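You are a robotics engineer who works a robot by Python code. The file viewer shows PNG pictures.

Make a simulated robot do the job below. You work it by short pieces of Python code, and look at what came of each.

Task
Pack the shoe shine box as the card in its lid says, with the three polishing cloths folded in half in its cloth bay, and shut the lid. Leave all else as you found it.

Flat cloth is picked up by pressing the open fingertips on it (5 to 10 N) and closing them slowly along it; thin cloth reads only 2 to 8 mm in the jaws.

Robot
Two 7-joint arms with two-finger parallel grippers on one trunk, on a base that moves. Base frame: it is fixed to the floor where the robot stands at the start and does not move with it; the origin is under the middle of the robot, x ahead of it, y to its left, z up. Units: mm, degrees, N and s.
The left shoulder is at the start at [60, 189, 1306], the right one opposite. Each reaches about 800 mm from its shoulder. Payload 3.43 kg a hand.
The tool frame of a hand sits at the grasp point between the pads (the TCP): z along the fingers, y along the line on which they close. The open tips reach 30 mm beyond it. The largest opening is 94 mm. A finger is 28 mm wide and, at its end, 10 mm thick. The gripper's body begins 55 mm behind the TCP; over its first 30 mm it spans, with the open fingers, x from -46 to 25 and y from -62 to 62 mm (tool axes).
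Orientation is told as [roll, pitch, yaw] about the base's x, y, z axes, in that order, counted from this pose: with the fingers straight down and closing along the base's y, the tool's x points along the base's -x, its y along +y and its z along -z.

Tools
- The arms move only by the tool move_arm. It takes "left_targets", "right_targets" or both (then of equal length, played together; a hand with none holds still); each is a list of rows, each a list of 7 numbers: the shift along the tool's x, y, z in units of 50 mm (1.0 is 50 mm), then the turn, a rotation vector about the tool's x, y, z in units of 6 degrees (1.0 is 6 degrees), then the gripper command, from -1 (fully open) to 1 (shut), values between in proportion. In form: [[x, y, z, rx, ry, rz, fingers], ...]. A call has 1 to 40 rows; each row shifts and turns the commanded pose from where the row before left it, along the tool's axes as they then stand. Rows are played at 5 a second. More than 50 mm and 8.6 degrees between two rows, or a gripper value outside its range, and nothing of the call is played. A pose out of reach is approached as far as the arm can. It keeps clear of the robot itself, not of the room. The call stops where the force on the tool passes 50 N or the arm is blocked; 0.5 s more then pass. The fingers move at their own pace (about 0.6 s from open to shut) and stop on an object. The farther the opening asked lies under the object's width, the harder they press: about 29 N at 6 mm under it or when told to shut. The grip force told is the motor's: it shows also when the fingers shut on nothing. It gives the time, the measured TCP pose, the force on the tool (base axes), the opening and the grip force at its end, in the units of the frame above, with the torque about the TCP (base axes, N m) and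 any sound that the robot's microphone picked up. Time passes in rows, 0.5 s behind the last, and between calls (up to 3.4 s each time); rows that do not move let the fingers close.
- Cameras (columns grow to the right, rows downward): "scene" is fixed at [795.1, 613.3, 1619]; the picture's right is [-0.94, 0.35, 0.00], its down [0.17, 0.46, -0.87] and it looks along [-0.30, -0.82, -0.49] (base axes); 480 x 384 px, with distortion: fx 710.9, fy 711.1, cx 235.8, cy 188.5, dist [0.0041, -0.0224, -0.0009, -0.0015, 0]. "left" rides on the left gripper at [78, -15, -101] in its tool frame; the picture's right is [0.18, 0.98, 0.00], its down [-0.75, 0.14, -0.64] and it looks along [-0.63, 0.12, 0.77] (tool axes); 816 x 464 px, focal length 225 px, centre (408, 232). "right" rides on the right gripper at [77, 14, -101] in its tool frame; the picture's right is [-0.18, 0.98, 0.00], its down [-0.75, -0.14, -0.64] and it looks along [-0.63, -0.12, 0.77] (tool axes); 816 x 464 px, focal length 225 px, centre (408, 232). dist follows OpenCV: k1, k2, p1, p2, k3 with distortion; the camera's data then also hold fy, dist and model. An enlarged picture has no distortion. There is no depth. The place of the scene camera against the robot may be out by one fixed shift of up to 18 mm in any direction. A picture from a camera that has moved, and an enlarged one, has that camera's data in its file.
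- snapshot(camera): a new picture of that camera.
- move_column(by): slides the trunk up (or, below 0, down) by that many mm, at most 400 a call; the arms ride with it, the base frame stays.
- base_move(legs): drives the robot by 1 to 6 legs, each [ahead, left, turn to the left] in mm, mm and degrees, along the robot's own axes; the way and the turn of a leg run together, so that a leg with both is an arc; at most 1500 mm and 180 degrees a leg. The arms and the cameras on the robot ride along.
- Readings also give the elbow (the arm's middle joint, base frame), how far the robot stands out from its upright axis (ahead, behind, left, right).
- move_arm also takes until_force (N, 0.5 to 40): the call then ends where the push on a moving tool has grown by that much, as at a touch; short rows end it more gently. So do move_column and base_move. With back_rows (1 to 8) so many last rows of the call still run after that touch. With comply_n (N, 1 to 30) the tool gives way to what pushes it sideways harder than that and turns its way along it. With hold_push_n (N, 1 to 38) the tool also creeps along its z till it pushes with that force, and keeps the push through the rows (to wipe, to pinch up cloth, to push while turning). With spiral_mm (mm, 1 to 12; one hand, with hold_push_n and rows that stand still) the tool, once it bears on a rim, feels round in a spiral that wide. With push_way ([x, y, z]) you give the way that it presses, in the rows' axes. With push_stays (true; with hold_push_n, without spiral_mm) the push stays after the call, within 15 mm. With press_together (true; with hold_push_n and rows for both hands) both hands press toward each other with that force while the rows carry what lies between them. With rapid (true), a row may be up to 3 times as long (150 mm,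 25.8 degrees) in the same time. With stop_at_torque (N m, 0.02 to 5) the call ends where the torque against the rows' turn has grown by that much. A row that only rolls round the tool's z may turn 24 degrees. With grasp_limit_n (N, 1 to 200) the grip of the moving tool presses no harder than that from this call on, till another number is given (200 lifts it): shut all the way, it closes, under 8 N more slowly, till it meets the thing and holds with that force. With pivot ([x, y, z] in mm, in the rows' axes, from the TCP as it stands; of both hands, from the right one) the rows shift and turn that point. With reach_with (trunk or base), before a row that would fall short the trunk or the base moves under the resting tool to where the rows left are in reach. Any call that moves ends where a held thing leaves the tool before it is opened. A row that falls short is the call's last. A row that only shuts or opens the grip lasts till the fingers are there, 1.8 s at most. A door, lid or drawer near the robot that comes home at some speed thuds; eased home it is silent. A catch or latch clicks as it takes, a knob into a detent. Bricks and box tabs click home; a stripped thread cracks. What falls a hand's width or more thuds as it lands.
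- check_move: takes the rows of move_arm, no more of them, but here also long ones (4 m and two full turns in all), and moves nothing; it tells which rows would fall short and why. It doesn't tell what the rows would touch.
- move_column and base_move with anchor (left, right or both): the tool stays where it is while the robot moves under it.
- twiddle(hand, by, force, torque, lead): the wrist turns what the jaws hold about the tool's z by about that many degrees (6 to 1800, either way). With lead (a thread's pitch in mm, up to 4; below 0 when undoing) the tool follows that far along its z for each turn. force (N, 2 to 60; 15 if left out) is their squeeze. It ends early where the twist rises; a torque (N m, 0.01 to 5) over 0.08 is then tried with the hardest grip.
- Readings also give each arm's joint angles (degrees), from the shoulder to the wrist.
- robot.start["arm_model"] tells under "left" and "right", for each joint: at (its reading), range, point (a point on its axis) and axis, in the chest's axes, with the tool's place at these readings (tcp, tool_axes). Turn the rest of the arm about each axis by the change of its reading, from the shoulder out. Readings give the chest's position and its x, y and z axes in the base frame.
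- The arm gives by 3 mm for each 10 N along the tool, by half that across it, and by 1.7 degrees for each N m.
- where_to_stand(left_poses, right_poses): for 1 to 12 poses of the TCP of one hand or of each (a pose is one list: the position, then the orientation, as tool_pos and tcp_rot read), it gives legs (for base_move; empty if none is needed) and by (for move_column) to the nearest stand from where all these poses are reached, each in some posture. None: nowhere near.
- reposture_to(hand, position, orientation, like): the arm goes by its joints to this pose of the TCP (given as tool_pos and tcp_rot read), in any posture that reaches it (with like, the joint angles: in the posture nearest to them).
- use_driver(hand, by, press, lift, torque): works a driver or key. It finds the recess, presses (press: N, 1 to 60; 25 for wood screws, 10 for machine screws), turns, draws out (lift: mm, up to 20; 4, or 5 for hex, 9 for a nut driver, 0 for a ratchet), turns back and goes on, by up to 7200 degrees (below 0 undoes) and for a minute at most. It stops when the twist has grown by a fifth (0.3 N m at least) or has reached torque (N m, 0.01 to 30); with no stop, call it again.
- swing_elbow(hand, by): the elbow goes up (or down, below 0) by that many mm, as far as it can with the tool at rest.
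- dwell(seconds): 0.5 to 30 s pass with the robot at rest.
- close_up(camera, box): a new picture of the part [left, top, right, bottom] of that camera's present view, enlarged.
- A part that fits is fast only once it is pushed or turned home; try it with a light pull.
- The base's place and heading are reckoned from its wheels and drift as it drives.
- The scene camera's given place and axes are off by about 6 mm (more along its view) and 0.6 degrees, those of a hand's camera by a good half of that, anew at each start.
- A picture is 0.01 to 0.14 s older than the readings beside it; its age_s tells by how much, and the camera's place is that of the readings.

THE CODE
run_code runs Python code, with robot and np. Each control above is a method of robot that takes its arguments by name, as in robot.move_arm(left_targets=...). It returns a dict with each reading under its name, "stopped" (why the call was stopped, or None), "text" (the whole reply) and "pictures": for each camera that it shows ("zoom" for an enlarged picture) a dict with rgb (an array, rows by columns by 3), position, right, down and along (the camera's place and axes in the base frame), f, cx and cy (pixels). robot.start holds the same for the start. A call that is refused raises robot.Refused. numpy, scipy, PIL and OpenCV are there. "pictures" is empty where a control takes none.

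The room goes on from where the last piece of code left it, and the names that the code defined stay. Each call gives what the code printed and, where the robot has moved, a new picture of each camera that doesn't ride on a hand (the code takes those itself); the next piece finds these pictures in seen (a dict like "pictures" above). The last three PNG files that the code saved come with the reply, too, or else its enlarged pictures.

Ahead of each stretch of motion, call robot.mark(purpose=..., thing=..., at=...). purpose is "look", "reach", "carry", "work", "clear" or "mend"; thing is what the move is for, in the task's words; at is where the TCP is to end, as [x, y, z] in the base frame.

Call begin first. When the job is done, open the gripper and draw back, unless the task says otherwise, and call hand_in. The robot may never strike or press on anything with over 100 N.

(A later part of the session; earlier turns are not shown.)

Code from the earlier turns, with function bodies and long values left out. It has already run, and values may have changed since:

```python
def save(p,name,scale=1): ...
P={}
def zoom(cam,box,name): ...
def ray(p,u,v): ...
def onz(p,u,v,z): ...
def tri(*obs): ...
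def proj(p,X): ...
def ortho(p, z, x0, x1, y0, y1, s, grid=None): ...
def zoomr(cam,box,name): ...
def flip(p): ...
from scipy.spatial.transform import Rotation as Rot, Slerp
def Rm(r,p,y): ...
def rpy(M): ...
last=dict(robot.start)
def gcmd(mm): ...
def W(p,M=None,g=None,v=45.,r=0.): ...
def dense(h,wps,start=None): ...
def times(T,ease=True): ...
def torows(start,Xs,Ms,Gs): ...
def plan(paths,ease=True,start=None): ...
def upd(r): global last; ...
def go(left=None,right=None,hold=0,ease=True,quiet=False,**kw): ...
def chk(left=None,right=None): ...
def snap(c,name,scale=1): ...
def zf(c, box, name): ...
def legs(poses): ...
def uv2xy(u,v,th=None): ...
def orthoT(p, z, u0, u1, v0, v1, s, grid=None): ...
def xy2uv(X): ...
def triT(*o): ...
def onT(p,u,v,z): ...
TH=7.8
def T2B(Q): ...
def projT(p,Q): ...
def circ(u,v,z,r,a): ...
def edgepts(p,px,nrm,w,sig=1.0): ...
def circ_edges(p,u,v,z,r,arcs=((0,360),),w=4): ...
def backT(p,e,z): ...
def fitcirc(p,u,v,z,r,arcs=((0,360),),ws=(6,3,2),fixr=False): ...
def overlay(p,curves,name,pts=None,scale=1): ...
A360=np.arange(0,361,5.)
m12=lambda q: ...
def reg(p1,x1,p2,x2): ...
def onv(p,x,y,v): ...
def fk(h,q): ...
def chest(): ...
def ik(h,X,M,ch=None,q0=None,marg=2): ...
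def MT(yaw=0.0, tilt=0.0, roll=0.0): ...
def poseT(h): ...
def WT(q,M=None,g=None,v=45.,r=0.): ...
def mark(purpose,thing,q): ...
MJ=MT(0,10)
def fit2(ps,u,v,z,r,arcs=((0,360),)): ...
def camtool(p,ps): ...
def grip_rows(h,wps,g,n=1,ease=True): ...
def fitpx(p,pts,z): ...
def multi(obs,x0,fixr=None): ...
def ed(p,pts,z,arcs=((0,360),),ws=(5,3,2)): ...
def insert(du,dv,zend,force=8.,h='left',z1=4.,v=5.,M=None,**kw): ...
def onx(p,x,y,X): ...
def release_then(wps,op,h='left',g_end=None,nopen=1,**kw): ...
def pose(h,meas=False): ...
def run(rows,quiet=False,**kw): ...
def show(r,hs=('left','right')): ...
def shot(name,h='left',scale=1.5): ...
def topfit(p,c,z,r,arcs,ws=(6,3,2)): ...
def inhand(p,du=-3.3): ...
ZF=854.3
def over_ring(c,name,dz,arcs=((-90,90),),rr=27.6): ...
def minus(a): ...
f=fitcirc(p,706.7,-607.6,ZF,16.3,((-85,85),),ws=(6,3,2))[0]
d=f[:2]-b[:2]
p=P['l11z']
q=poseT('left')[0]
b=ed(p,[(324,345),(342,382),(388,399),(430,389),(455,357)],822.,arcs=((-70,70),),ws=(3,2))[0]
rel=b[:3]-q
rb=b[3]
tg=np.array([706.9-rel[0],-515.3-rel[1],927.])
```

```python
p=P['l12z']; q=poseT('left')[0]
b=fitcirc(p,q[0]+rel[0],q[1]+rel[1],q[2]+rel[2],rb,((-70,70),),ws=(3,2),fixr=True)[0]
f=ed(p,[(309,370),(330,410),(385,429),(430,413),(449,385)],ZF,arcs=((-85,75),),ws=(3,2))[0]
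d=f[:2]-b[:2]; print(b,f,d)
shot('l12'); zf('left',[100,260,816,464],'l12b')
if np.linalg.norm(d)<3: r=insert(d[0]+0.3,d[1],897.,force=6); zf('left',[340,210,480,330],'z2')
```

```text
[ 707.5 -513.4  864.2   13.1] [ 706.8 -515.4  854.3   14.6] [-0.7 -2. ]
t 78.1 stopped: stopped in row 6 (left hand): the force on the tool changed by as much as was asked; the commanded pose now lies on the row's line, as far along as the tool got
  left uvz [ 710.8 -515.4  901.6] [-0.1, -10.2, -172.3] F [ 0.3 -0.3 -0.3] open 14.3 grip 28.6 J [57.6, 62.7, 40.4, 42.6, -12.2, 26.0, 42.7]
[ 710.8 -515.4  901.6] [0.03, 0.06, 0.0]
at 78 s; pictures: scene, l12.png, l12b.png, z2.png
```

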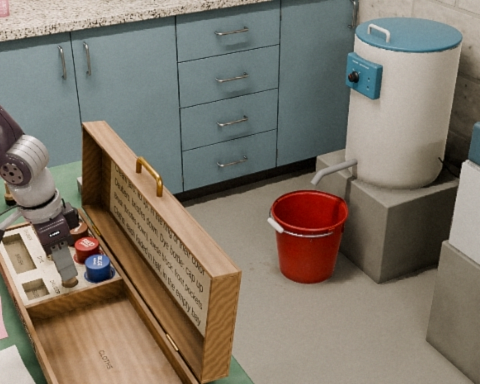

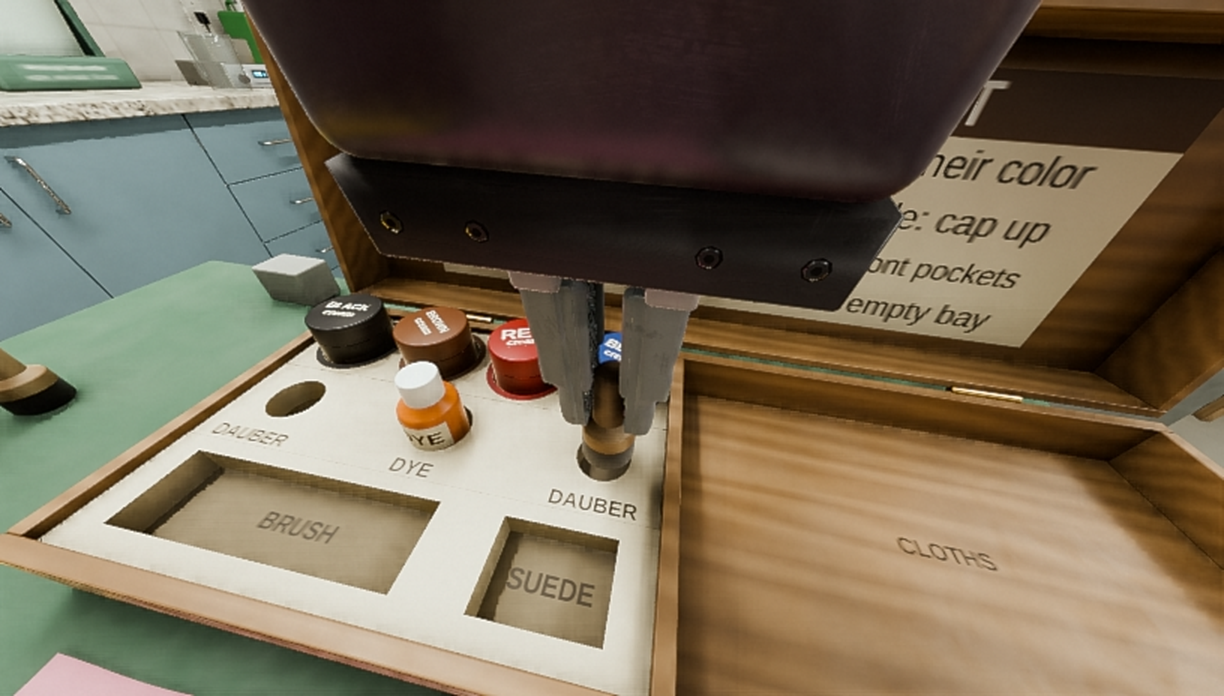

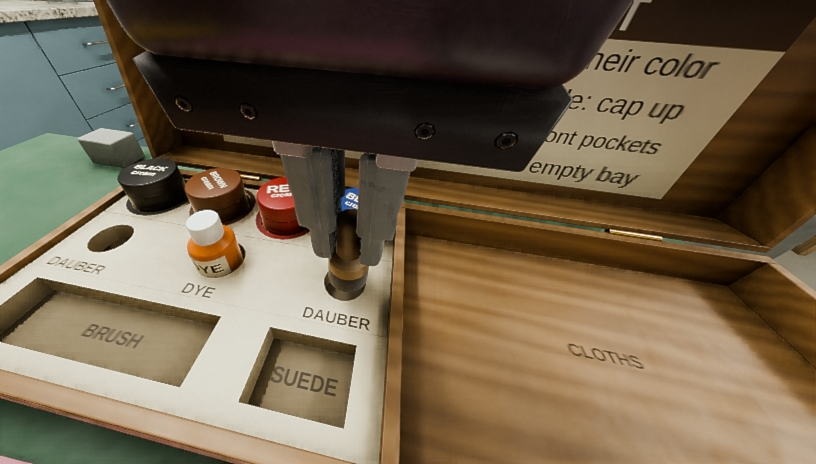

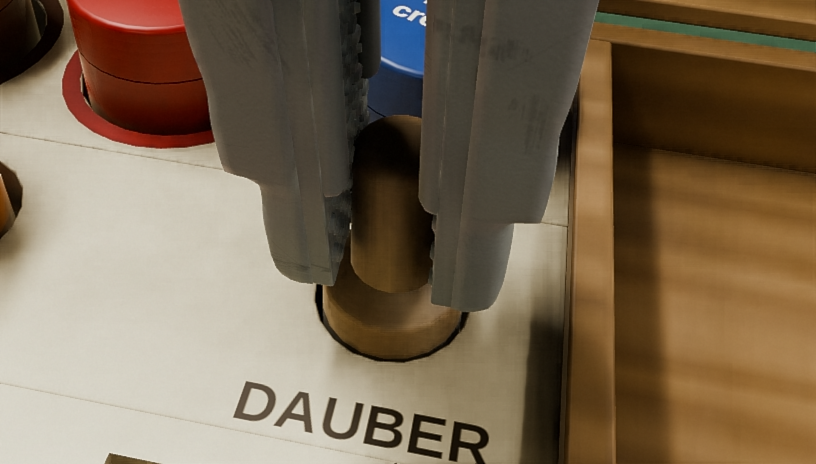

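```python
q=poseT('left')[0]; tg=np.array([728.6,-891,884.])
mark('reach','dauber',tg)
r=release_then([WT([q[0],q[1],940],MJ,v=25,r=10),WT([720,-550,952],r=20,v=35),WT([tg[0],tg[1],950],g=gcmd(32),r=35),WT(tg,v=20)],30,g_end=1.)
shot('l13'); zf('left',[340,210,480,330],'l13z'); zf('left',[150,290,520,464],'l13b');
```

```text
16 rows
t 82.8 stopped: None
  left uvz [ 728.6 -891.6  883.8] [0.1, -10.2, -172.4] F [-0.1 -0.5 -0.4] open 14.6 grip 29.0 J [108.0, 52.9, 51.8, 54.8, 16.2, 11.2, -34.1]
[ 728.6 -891.6  883.8]
at 83 s; pictures: scene, l13.png, l13z.png, l13b.png
```

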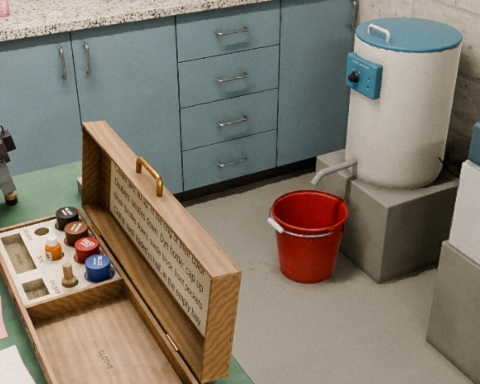

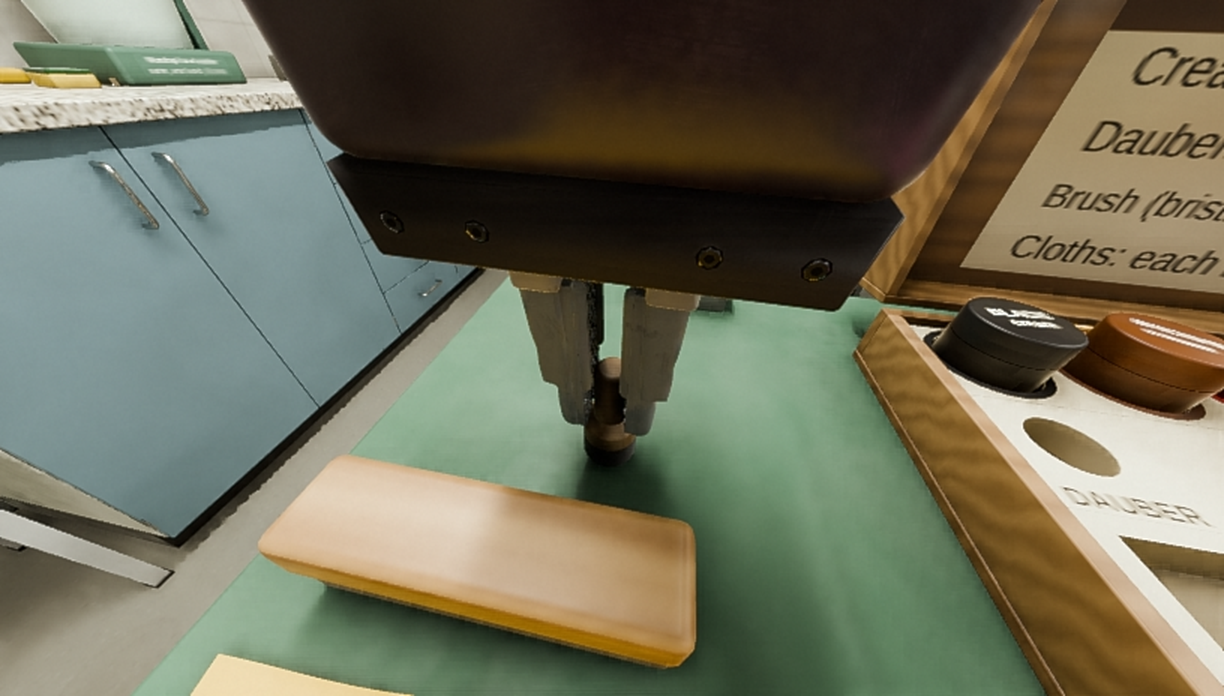

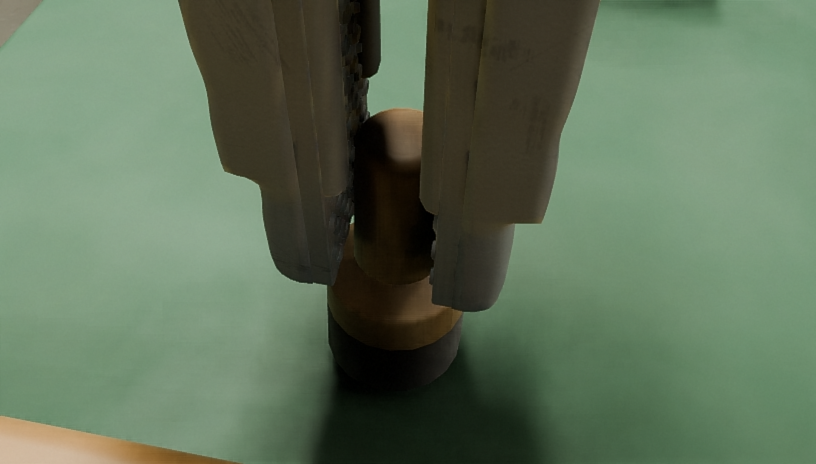

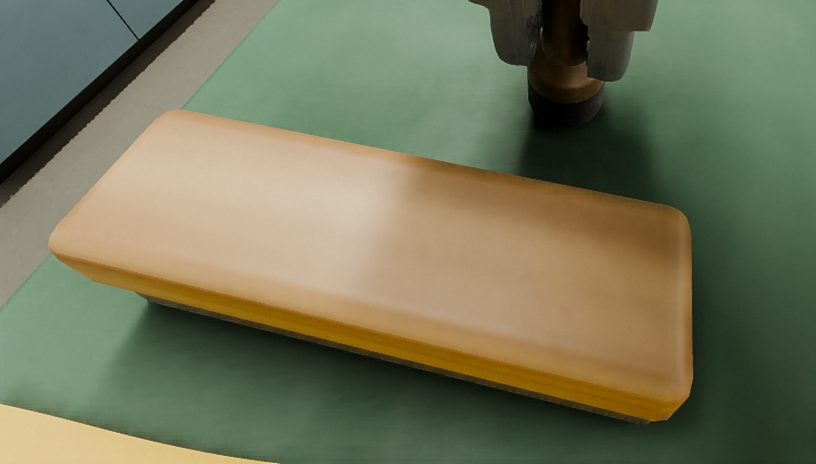

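```python
q=poseT('left')[0]; rel=np.array([-6.3,0.4,-61.8])
tg=np.array([706.7-rel[0],-700.8-rel[1],926.5]); print(tg)
mark('carry','dauber',[tg[0],tg[1],902])
r=go(left=[WT([q[0],q[1],925],MJ,v=25,r=15),WT([724,-820,943],r=25,v=35),WT([tg[0],tg[1],943],r=16,v=35),WT(tg,v=20)])
p=zf('left',[340,210,480,330],'l14z'); q=poseT('left')[0]
b=fitcirc(p,q[0]+rel[0],q[1]+rel[1],q[2]+rel[2],rb,((-70,70),),ws=(5,3,2),fixr=True)[0]
f=fitcirc(p,706.7,-700.8,ZF,14.5,((-80,80),),ws=(6,3,2))[0]
d=f[:2]-b[:2]; print(b,f,d); overlay(p,[circ(*b,A360),circ(*f,A360)],'l14z.png',scale=1.2)
```

```text
[ 713.  -701.2  926.5]
t 85.1 stopped: None
  left uvz [ 713.5 -700.8  926.3] [-0.2, -10.1, -172.1] F [ 0.5 -0.3 -0.6] open 14.6 grip 29.6 J [80.4, 46.2, 48.0, 64.8, -7.9, 11.0, 17.0]
[ 708.1 -700.   864.5   13.1] [ 707.5 -700.3  854.3   14.5] [-0.6 -0.2]
at 85 s; pictures: scene, l14z.png
```

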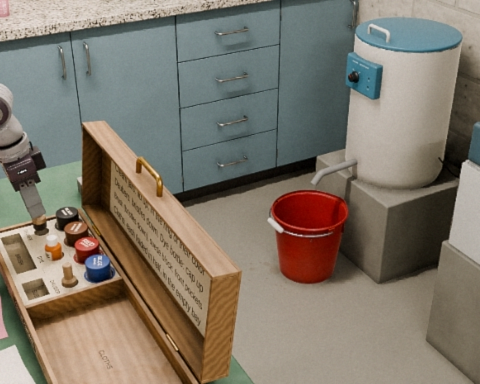

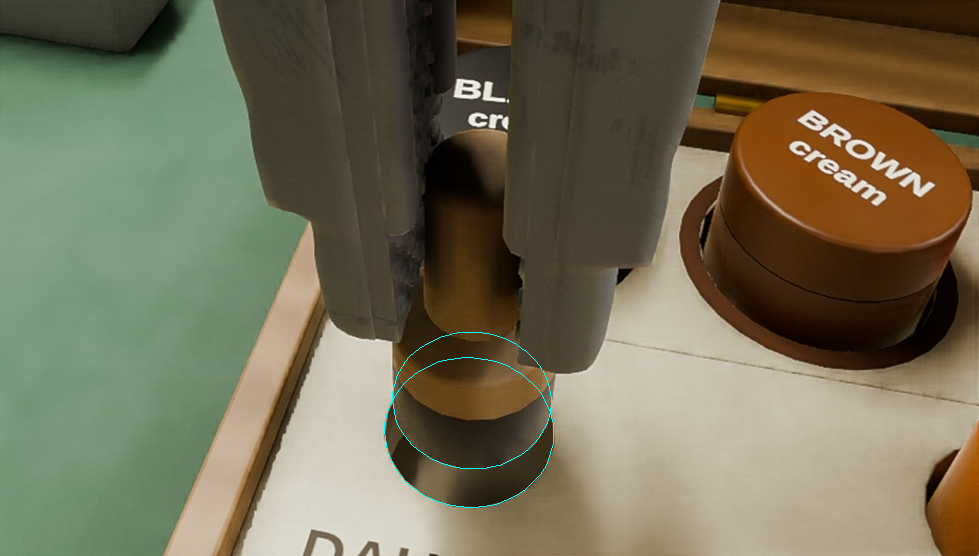

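```python
r=insert(-0.3,-0.2,897.,force=6); zf('left',[340,210,480,330],'z2')
def box(c,L,Wd,z0,z1,ang=0):
    t=np.radians(ang); ev=np.array([-np.sin(t),np.cos(t)]); eu=np.array([np.cos(t),np.sin(t)])
    cs=[np.array(c[:2])+a*Wd/2*eu+b*L/2*ev for a,b in [(-1,-1),(-1,1),(1,1),(1,-1),(-1,-1)]]
    return [[[*k,z0] for k in cs],[[*k,z1] for k in cs]]+[[[*k,z0],[*k,z1]] for k in cs[:4]]
p=P['l7s']
print('suede bottom',[onT(p,x,y,822.) for x,y in [(226,334),(492,376),(202,232)]])
for z in (852.,855.): print('top',[onT(p,x,y,z) for x,y in [(258,101),(520,134),(598,246),(292,210)]])
p=P['l13b']
for z in (852.,855.): print('brush top',[onT(p,x,y,z) for x,y in [(170,107),(690,206),(694,398),(45,245)]])
print('brush corner',triT((P['l13b'],172,113),(P['l11b'],320,8)),triT((P['l13b'],684,212),(P['l11b'],684,66),(P['l9b'],305,277)))
print('bristles',[onT(P['l11b'],x,y,822.) for x,y in [(308,151),(664,220),(695,148)]])
p=P['l12']
print('brush pocket',[onT(p,x/1.5,y/1.5,ZF) for x,y in [(199,450),(440,501),(388,595),(105,522)]])
print('suede pocket',[onT(p,x/1.5,y/1.5,ZF) for x,y in [(505,516),(618,540),(604,648),(464,613)]])
```

```text
t 87.0 stopped: stopped in row 6 (left hand): the force on the tool changed by as much as was asked; the commanded pose now lies on the row's line, as far along as the tool got
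  left uvz [ 712.3 -701.4  901.5] [-0.1, -10.0, -172.1] F [ 0.4  0.  -0.1] open 14.6 grip 28.9 J [80.5, 51.2, 47.5, 61.3, -8.7, 10.1, 17.7]
[ 712.3 -701.4  901.5] [0.0, 0.05, 0.0]
suede bottom [array([ 584.2, -874.5,  822. ]), array([ 584.5, -826.3,  822. ]), array([ 554.4, -873.6,  822. ])]
top [array([ 546.6, -871.1,  852. ]), array([ 546.5, -821.3,  852. ]), array([ 579.3, -822.4,  852. ]), array([ 581. , -873.1,  852. ])]
top [array([ 551.4, -873.3,  855. ]), array([ 551.4, -824.9,  855. ]), array([ 583.2, -825.9,  855. ]), array([ 584.9, -875.2,  855. ])]
brush top [array([ 768.8, -988.8,  852. ]), array([ 767.9, -854.6,  852. ]), array([ 801.6, -854.1,  852. ]), array([ 802.3, -988.6,  852. ])]
brush top [array([ 770.2, -985.9,  855. ]), array([ 769.3, -855.1,  855. ]), array([ 802.1, -854.7,  855. ]), array([ 802.8, -985.8,  855. ])]
brush corner (array([ 775.5, -978.5,  861.8]), [1.1, 1.1]) (array([ 772.7, -858.2,  859.5]), [0.9, 1.2, 1.0])
bristles [array([ 803.6, -982.1,  822. ]), array([ 802.7, -859. ,  822. ]), array([ 776.9, -858.4,  822. ])]
brush pocket [array([ 746.2, -717.7,  854.3]), array([ 746.2, -584.6,  854.3]), array([ 782.9, -583.8,  854.3]), array([ 782.3, -718.3,  854.3])]
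suede pocket [array([ 746.7, -552.5,  854.3]), array([ 746.7, -500.6,  854.3]), array([ 782.5, -499.7,  854.3]), array([ 782.5, -552.8,  854.3])]
at 87 s; pictures: scene, z2.png
```

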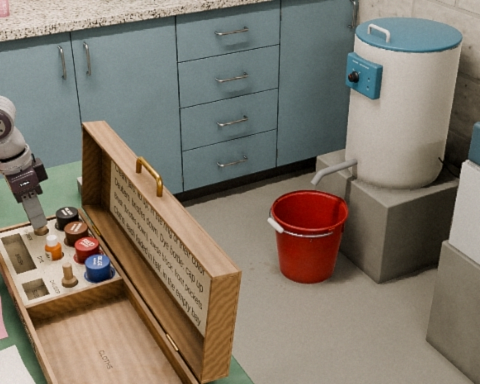

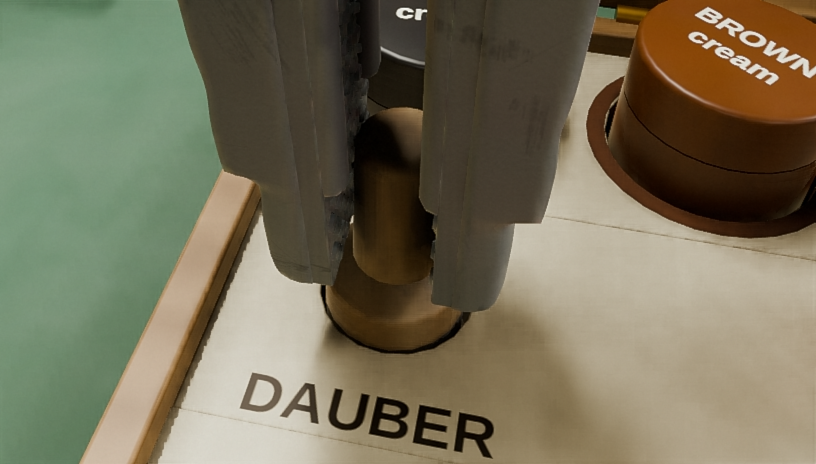

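```python
q=poseT('left')[0]; MS=MT(0,14); tg=np.array([573.6,-850.5,876.5])
wl=[WT([q[0],q[1],938],MJ,v=25,r=10),WT([700,-740,948],r=20,v=35),WT([655,-835,940],MS,g=gcmd(66),r=40),WT([tg[0],tg[1],925],r=15,v=35),WT(tg+[0,0,30],v=20)]
chk(left=wl+[WT(tg,v=20)])
```

```text
11 rows: every row is in reach
at 87 s; pictures: scene
```

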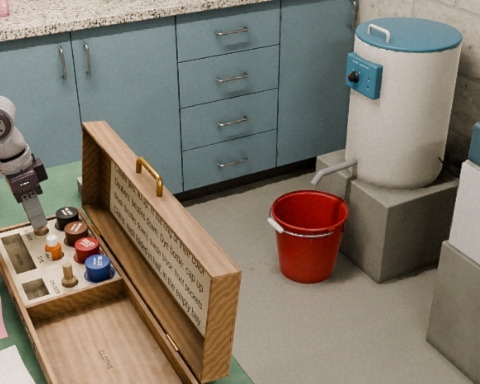

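```python
mark('reach','suede block',tg)
r=release_then(wl[:-1]+[WT(tg,v=18)],30,g_end=1.)
shot('l15'); zf('left',[320,200,500,350],'l15z');
```

```text
13 rows
t 91.0 stopped: None
  left uvz [ 574.1 -850.1  877.6] [-0.1, -14.1, -172.0] F [0.1 0.7 0.3] open 47.3 grip 28.8 J [99.0, 88.9, 15.5, 28.3, 4.2, 33.4, -12.3]
[ 574.1 -850.1  877.6]
at 91 s; pictures: scene, l15.png, l15z.png
```

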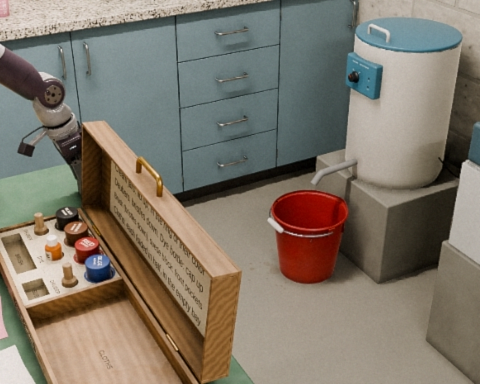

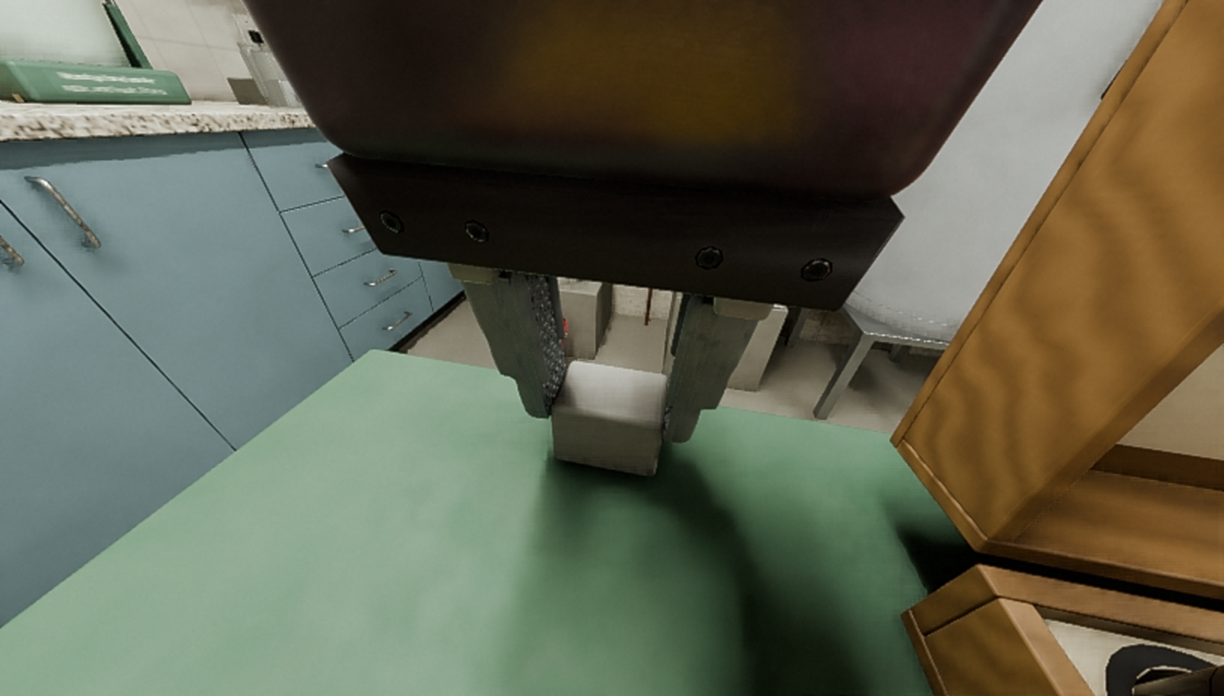

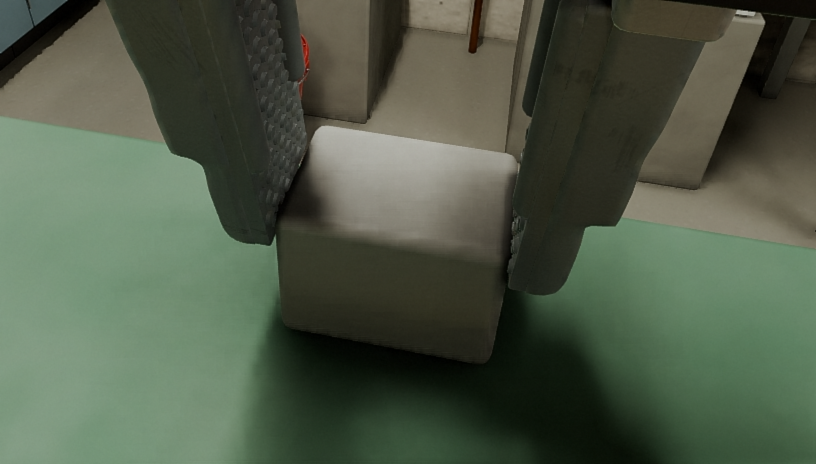

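```python
p=P['l15z']; q=poseT('left')[0]
for z in (821.,822.,823.): print('bottom front',[onT(p,x,y,z) for x,y in [(295,331),(475,362),(282,328),(491,365)]])
for z in (853.,855.): print('top far',[onT(p,x,y,z) for x,y in [(330,126),(505,152)]])
fr=np.mean([onT(p,x,y,822.)[0] for x,y in [(295,331),(475,362)]]); rel=np.array([fr+0.7-16.6-q[0],0.4,822-q[2]]); print(rel)
tg=np.array([764.6-rel[0],-526.4-rel[1],920.]); print(tg)
mark('carry','suede block',[tg[0],tg[1],895])
r=go(left=[WT([q[0]+3,q[1],925],MS,v=25,r=20),WT([745,-835,945],r=60,v=45),WT([778,-720,947],r=40),WT([tg[0]+1,tg[1],945],r=18),WT(tg,v=20)])
zf('left',[330,220,490,350],'l16z'); shot('l16');
```

```text
bottom front [array([ 583.1, -869.4,  821. ]), array([ 582.2, -828.7,  821. ]), array([ 583. , -872.5,  821. ]), array([ 582.2, -825.2,  821. ])]
bottom front [array([ 583.8, -869.1,  822. ]), array([ 582.9, -828.7,  822. ]), array([ 583.6, -872.2,  822. ]), array([ 582.9, -825.2,  822. ])]
bottom front [array([ 584.4, -868.9,  823. ]), array([ 583.6, -828.8,  823. ]), array([ 584.3, -871.9,  823. ]), array([ 583.5, -825.3,  823. ])]
top far [array([ 548.4, -870.2,  853. ]), array([ 548. , -828.6,  853. ])]
top far [array([ 550.8, -869.6,  855. ]), array([ 550.4, -828.7,  855. ])]
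[ -6.7   0.4 -55.6]
[ 771.3 -526.8  920. ]
t 94.6 stopped: None
  left uvz [ 771.3 -525.8  919.2] [0.1, -14.3, -172.4] F [-0.3 -0.1 -0.7] open 47.3 grip 28.1 J [53.1, 72.4, -2.8, 98.7, 91.1, -8.5, -55.5]
at 95 s; pictures: scene, l16z.png, l16.png
```

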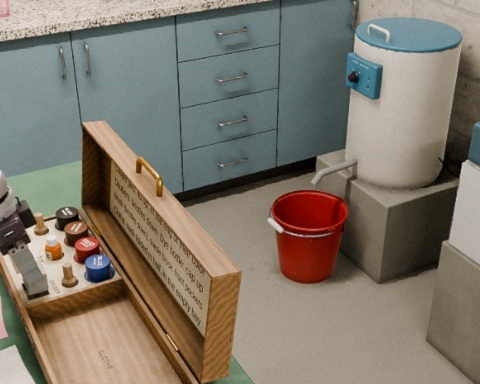

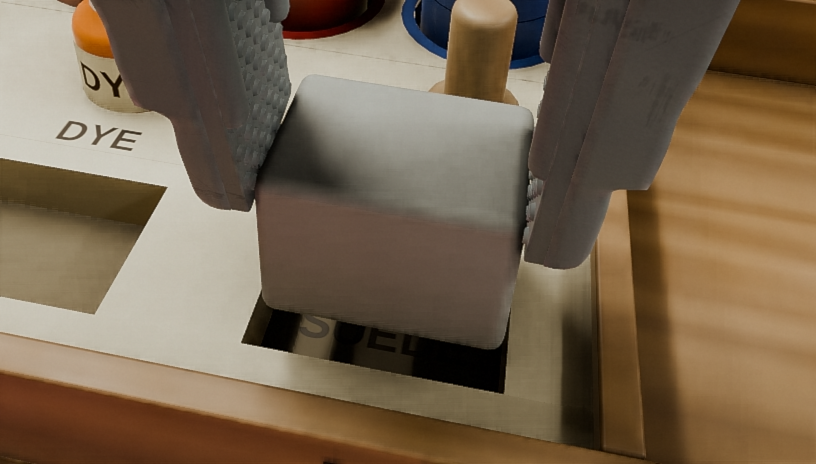

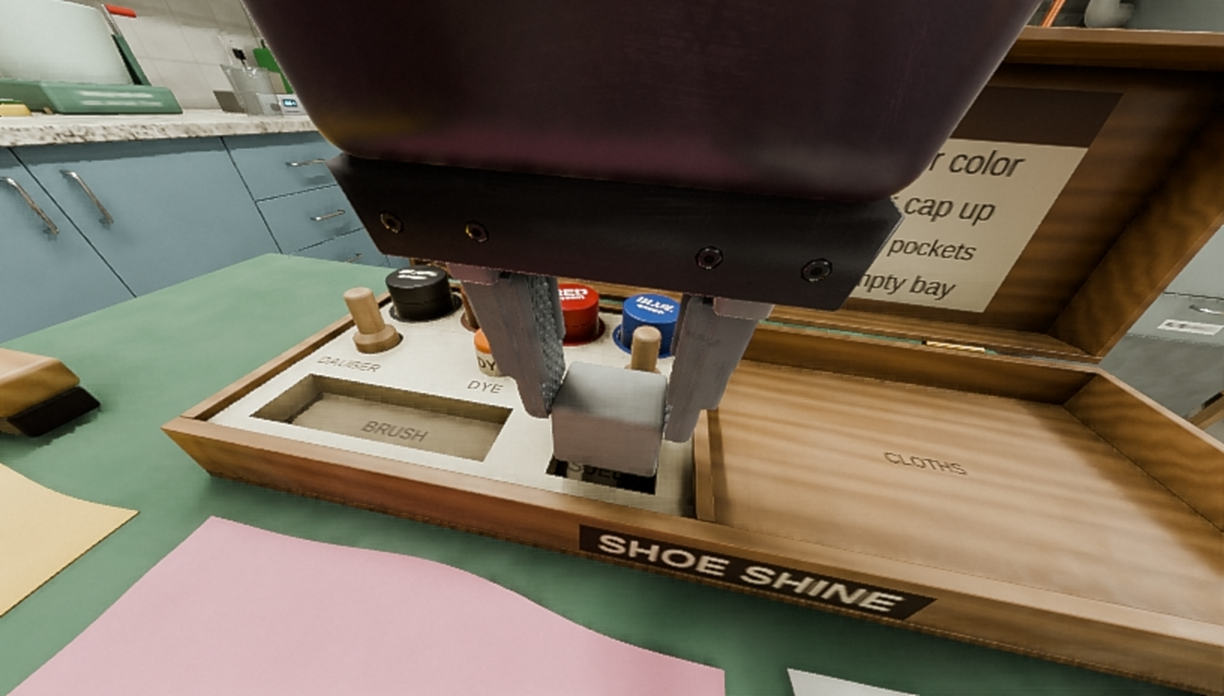

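```python
p=P['l16z']; q=poseT('left')[0]; zb=q[2]+rel[2]
print('pocket',[onT(p,x,y,ZF) for x,y in [(241.5,343),(504.5,393.5),(167,187),(94,313)]])
print('block',[onT(p,x,y,zb) for x,y in [(280,310),(480,348),(262,306),(501,352)]], [onT(p,x,y,zb+33) for x,y in [(320,75),(520,105)]])
def linefit(p,a,b,z,w=4):
    a=np.array(a,float);b=np.array(b,float); t=np.linspace(0,1,30)[:,None]; px=a+(b-a)*t; n=np.array([-(b-a)[1],(b-a)[0]]); n/=np.linalg.norm(n)
    e,s=edgepts(p,px,np.tile(n,(30,1)),w); Q=backT(p,e[s>0.25*np.median(s)],z); c=Q.mean(0); d=np.linalg.svd(Q-c)[2][0]; d=d*np.sign(d[np.abs(d).argmax()])
    return c,round(float(np.degrees(np.arctan2(-d[0],d[1]))),2)
print(linefit(p,(250,345),(495,392),ZF),linefit(p,(280,310),(480,348),zb),linefit(p,(320,75),(520,105),zb+33))
```

```text
pocket [array([ 782.9, -552.5,  854.3]), array([ 782.9, -500. ,  854.3]), array([ 746.6, -583.8,  854.3]), array([ 782.5, -584. ,  854.3])]
block [array([ 780.2, -544.9,  863.6]), array([ 780.4, -505.9,  863.6]), array([ 780.1, -548.6,  863.6]), array([ 780.4, -501.9,  863.6])] [array([ 747.7, -545.1,  896.6]), array([ 747.7, -504.6,  896.6])]
(array([ 782.9, -526. ]), -0.17) (array([ 780.2, -524.7]), -0.53) (array([ 747.7, -524.6]), -0.64)
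at 95 s; pictures: none, as the robot has not moved
```

```python
r=insert(0.9,-1.0,890.,force=6); zf('left',[330,220,490,350],'z2');
```

```text
t 96.4 stopped: stopped in row 6 (left hand): the force on the tool changed by as much as was asked; the commanded pose now lies on the row's line, as far along as the tool got
  left uvz [ 772.5 -526.3  896.4] [0.1, -14.3, -172.4] F [ 0.4 -0.5 -0.5] open 47.3 grip 29.1 J [53.0, 74.5, 0.7, 94.1, 84.6, -8.6, -48.8]
[ 772.5 -526.3  896.4] [0.07, 0.09, -0.03]
at 96 s; pictures: scene, z2.png
```

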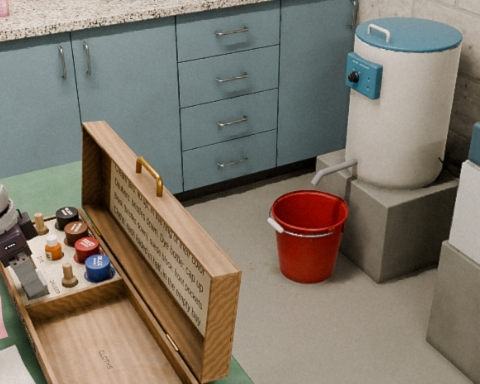

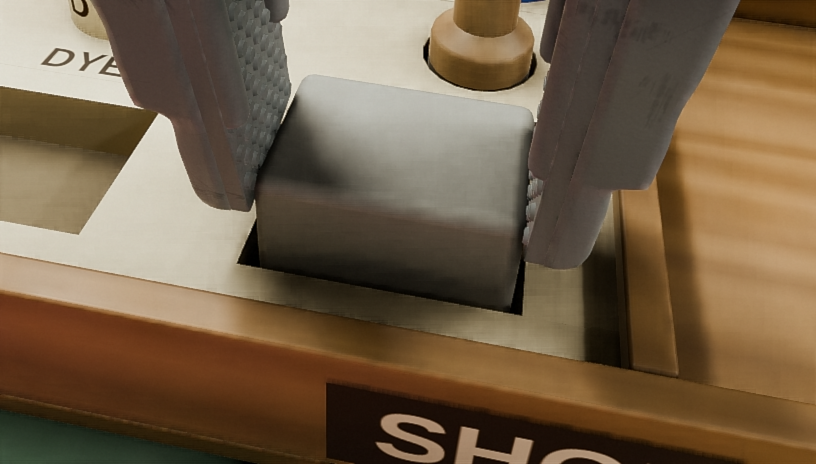

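```python
q=poseT('left')[0]; MR=MT(-90,0); tg=np.array([786.7,-920.3,875.])
wl=[WT([q[0]+2,q[1],935],MS,v=25,r=10),WT([785,-565,950],MT(-10,10),r=20,v=35),WT([tg[0],tg[1],945],MR,g=gcmd(52),r=30),WT(tg+[0,0,25],v=20)]
chk(left=wl)
mark('reach','brush',tg)
r=release_then(wl,58)
shot('l17'); zf('left',[320,220,500,464],'l17z');
```

```text
17 rows: every row is in reach
18 rows
t 100.6 stopped: None
  left uvz [ 786.4 -922.   899.3] [0.1, -0.2, 97.7] F [ 0.1  0.1 -0.4] open 52.3 grip 0.1 J [113.3, 56.2, 33.7, 76.3, 0.8, 13.7, -114.4]
[ 786.4 -922.   899.3]
at 101 s; pictures: scene, l17.png, l17z.png
```

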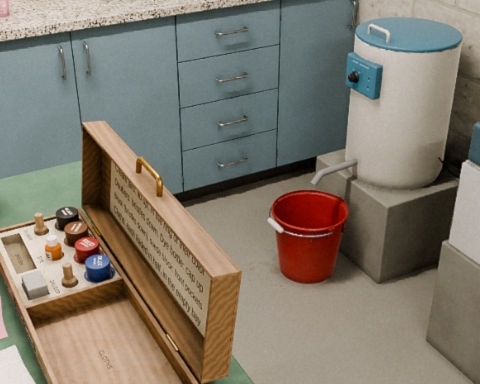

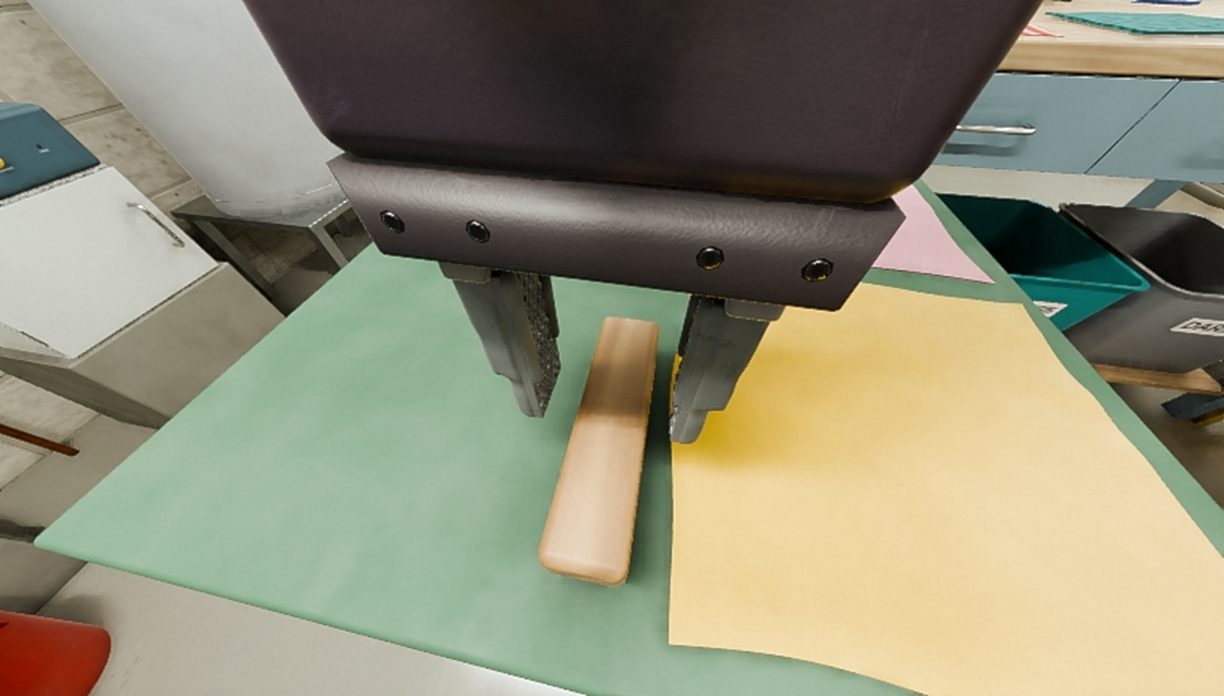

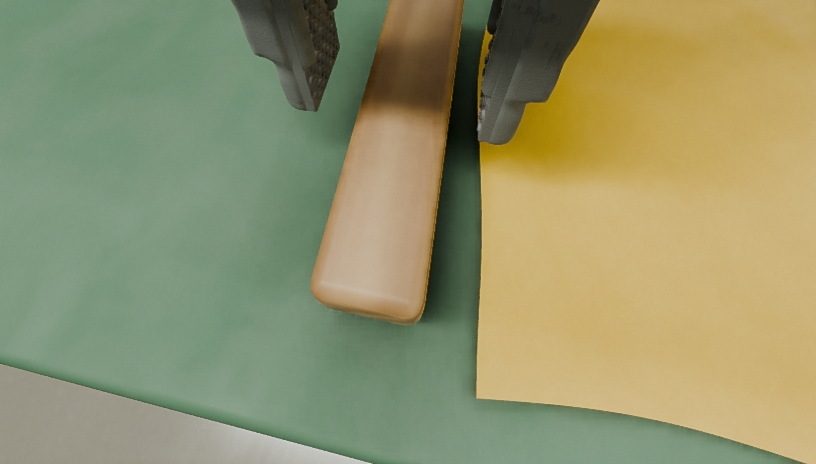

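```python
p=zf('left',[330,195,480,405],'l17y')
p=P['l17']
for z in (853.,856.,859.): print(z,[onT(p,x/1.5,y/1.5,z) for x,y in [(606,317),(658,323),(627,580),(539,560),(583,577)]])
print(triT((P['l17'],669/1.5,644/1.5),(P['l11b'],184,200)),triT((P['l17'],669/1.5,644/1.5),(P['l13'],220/1.5,655/1.5)))
```

```text
853.0 [array([ 770.1, -854.2,  853. ]), array([ 802.1, -853.5,  853. ]), array([ 803.3, -984.5,  853. ]), array([ 770.1, -984.4,  853. ]), array([ 787.4, -986.5,  853. ])]
856.0 [array([ 770.7, -857.2,  856. ]), array([ 802.1, -856.5,  856. ]), array([ 803.2, -984.8,  856. ]), array([ 770.7, -984.7,  856. ]), array([ 787.7, -986.8,  856. ])]
859.0 [array([ 771.3, -860.1,  859. ]), array([ 802.1, -859.4,  859. ]), array([ 803.2, -985.1,  859. ]), array([ 771.3, -985. ,  859. ]), array([ 788. , -987.1,  859. ])]
(array([ 824.5, -999.4,  823.6]), [1.2, 1.2]) (array([ 824.6, -999.2,  820. ]), [0.8, 0.8])
at 101 s; pictures: l17y.png
```

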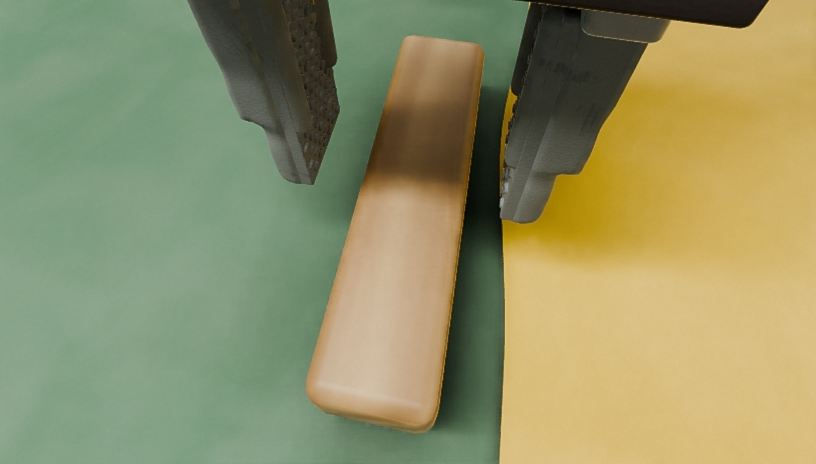

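```python
r=run(grip_rows('left',[WT([786.3,-921.7,874.],MR,gcmd(48),v=15)],1.0))
p=zf('left',[320,200,490,420],'l18z'); q0=poseT('left')[0]
if 28<r['left_opening']<38:
    tg=np.array([764.4,-651.3,917.])
    mark('carry','brush',[tg[0],tg[1],892])
    r=go(left=[WT([q0[0],q0[1],918],MR,v=25,r=15),WT([782,-870,935],r=25,v=35),WT([tg[0]+2,tg[1],935],r=16,v=40),WT(tg,v=20)])
    zf('left',[320,200,490,420],'l19z');
```

```text
t 102.1 stopped: None
  left uvz [ 786.2 -921.5  874.4] [0.1, -0.2, 97.7] F [-0.2 -0.2 -0.4] open 33.0 grip 29.5 J [113.3, 61.1, 33.3, 72.6, 0.9, 12.9, -114.5]
t 104.8 stopped: None
  left uvz [ 764.  -650.6  917.1] [0.2, 0.0, 97.9] F [ 0.1 -0.1 -1.1] open 33.0 grip 28.8 J [72.8, 53.5, 33.5, 77.0, -0.1, 15.7, -72.9]
at 105 s; pictures: scene, l18z.png, l19z.png
```

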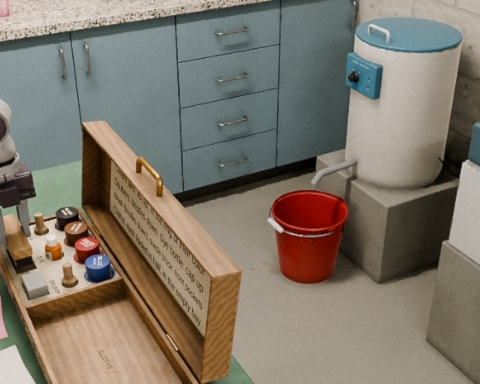

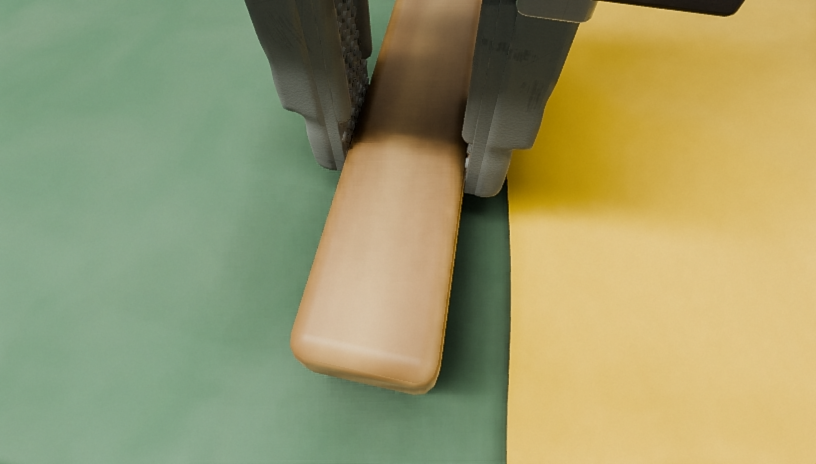

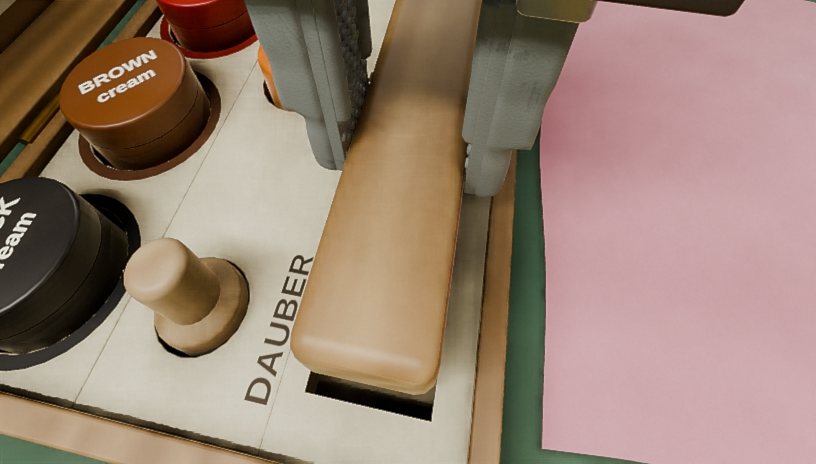

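```python
p=P['l19z']; q=poseT('left')[0]; zt=q[2]-18.4
print(xy2uv(p['position']))
print('pocket',[onT(p,x,y,ZF) for x,y in [(305,392),(432,421),(310,372),(440,372)]])
print('far side',linefit(p,(293,330),(340,180),zt-2.5,3),linefit(p,(372,80),(395,8),zt-2.5,3),'near side',linefit(p,(441,360),(462,205),zt-2.5,3))
for dz in (3,10,18): print('end',dz,linefit(p,(320,371),(410,392),zt-dz,3))
print('box front wall inner edge',linefit(p,(468,455),(492,200),ZF,3))
zf('left',[330,330,440,410],'z');
```

```text
[ 778.4 -727.8 1018.5]
pocket [array([ 744.4, -718. ,  854.3]), array([ 781.3, -717.8,  854.3]), array([ 744.2, -713.1,  854.3]), array([ 781.7, -706. ,  854.3])]
far side (array([ 746.1, -688.6]), 0.17) (array([ 745.9, -617.7]), 0.36) near side (array([ 780.7, -689.9]), -0.3)
end 3 (array([ 766.9, -716.6]), -89.79)
end 10 (array([ 766.2, -716. ]), -89.79)
end 18 (array([ 765.5, -715.3]), -89.79)
box front wall inner edge (array([ 791.6, -692.3]), 0.2)
at 105 s; pictures: z.png
```

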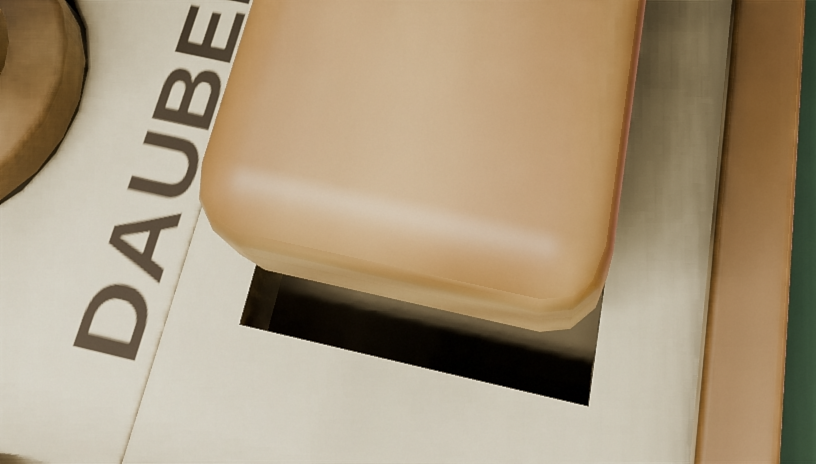

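```python
r=insert(-0.3,-0.7,887.,force=6); zf('left',[320,200,490,420],'z2'); shot('l20');
```

```text
t 106.9 stopped: stopped in row 7 (left hand): the force on the tool changed by as much as was asked; the commanded pose now lies on the row's line, as far along as the tool got
  left uvz [ 764.3 -651.4  892.3] [0.1, 0.1, 97.9] F [ 0.3 -0.2 -0.6] open 33.0 grip 28.9 J [72.9, 58.2, 33.3, 73.5, -0.5, 14.8, -72.5]
[ 764.3 -651.4  892.3] [-0.03, -0.03, 0.02]
at 107 s; pictures: scene, z2.png, l20.png
```

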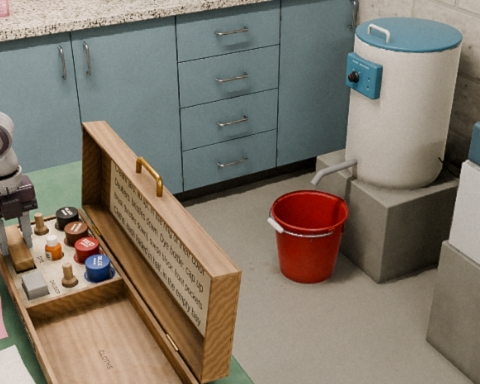

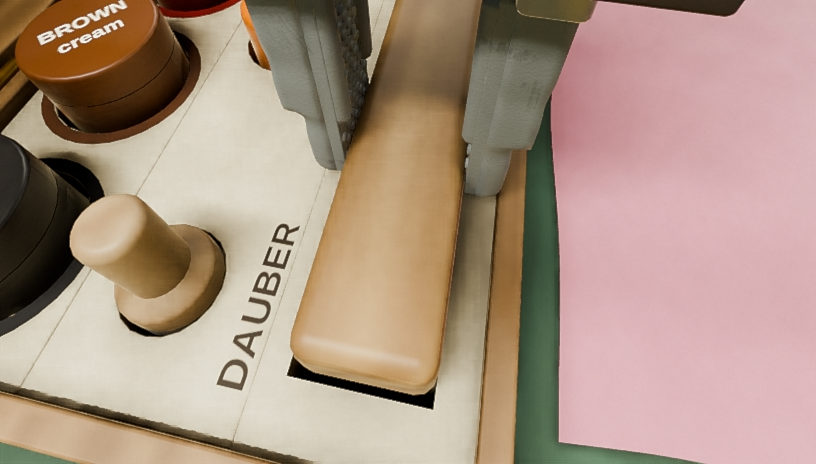

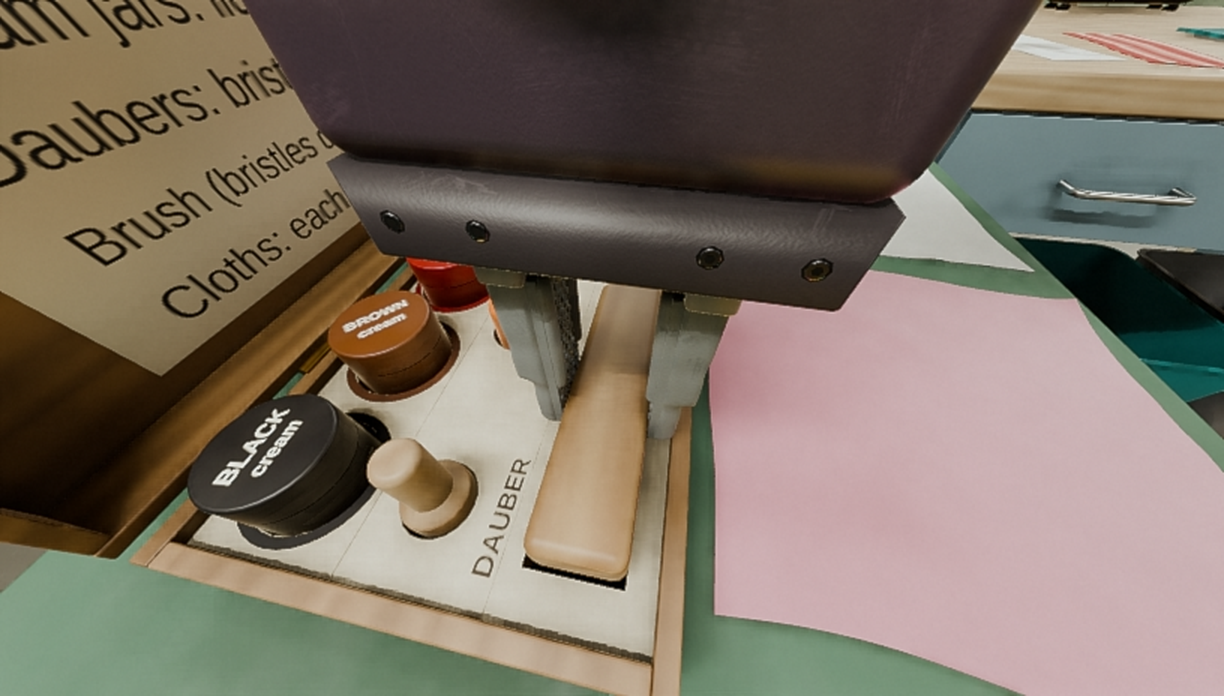

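```python
def MC(h,tilt=0.):
    # fingers close along u; camera outboard; tilt>0: fingers point toward -u
    M=MT(-90 if h=='left' else 90,0); ev=np.array([*uv2xy(0,1),0.])
    return Rot.from_rotvec(ev*np.radians(tilt)).as_matrix()@M
print(xy2uv(MC('left',30)[:,2]).round(2).tolist())
def chest_at(u,v,z):
    t=np.radians(TH+180); return T2B([u,v,z]),np.array([[np.cos(t),-np.sin(t),0],[np.sin(t),np.cos(t),0],[0,0,1]])
def tcp_from_tip(h,q,tilt): return np.array(q,float)-30*xy2uv(MC(h,tilt)[:,2])
q0s={'left':[-15,70,15,60,0,30,100],'right':[-15,70,15,60,0,30,100]}
for zc in (1305,1240,1180,1120):
    ch=chest_at(1362+10,-385,zc)
    out=[]
    for nm,q,tl in [('start25',(645,0,930),25),('start30',(645,0,930),30),('start35',(645,0,930),35),('start40',(645,0,930),40),('end20',(745,0,835),20),('end30',(745,0,835),30),('pick',(947,0,821),0)]:
        e=[]
        for h,v in (('left',-431),('right',-231)):
            best=min((ik(h,T2B(tcp_from_tip(h,[q[0],v,q[2]],tl)),MC(h,tl),ch=ch,q0=q0s[h][:6]+[s]) for s in (100,-100)),key=lambda a:a[1])
            e.append(round(best[1],1))
        out.append((nm,e))
    print(zc,out)
print(last['chest position'],last['trunk travel left (down, up)'],last['robot x, y, heading'])
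```

```text
[-0.5, 0.0, -0.87]
1305 [('start25', [5.6, 0.0]), ('start30', [0.0, 0.0]), ('start35', [0.0, 0.0]), ('start40', [0.0, 0.0]), ('end20', [0.0, 0.0]), ('end30', [0.0, 0.0]), ('pick', [0.0, 0.0])]
1240 [('start25', [0.0, 0.0]), ('start30', [0.0, 0.0]), ('start35', [0.0, 0.0]), ('start40', [0.0, 0.0]), ('end20', [0.0, 0.0]), ('end30', [0.0, 0.0]), ('pick', [0.0, 0.0])]
1180 [('start25', [0.0, 0.0]), ('start30', [0.0, 0.0]), ('start35', [0.0, 0.0]), ('start40', [0.0, 0.0]), ('end20', [0.0, 0.0]), ('end30', [0.0, 0.0]), ('pick', [0.0, 0.0])]
1120 [('start25', [0.0, 0.0]), ('start30', [0.0, 0.0]), ('start35', [0.0, 0.0]), ('start40', [0.0, 0.0]), ('end20', [0.0, 0.0]), ('end30', [0.0, 0.0]), ('pick', [0.0, 0.0])]
[1432.2, -636.6, 1305.2] [-878.0, 112.0] [1433.9, -636.6, 98.2]
at 107 s; pictures: none, as the robot has not moved
```

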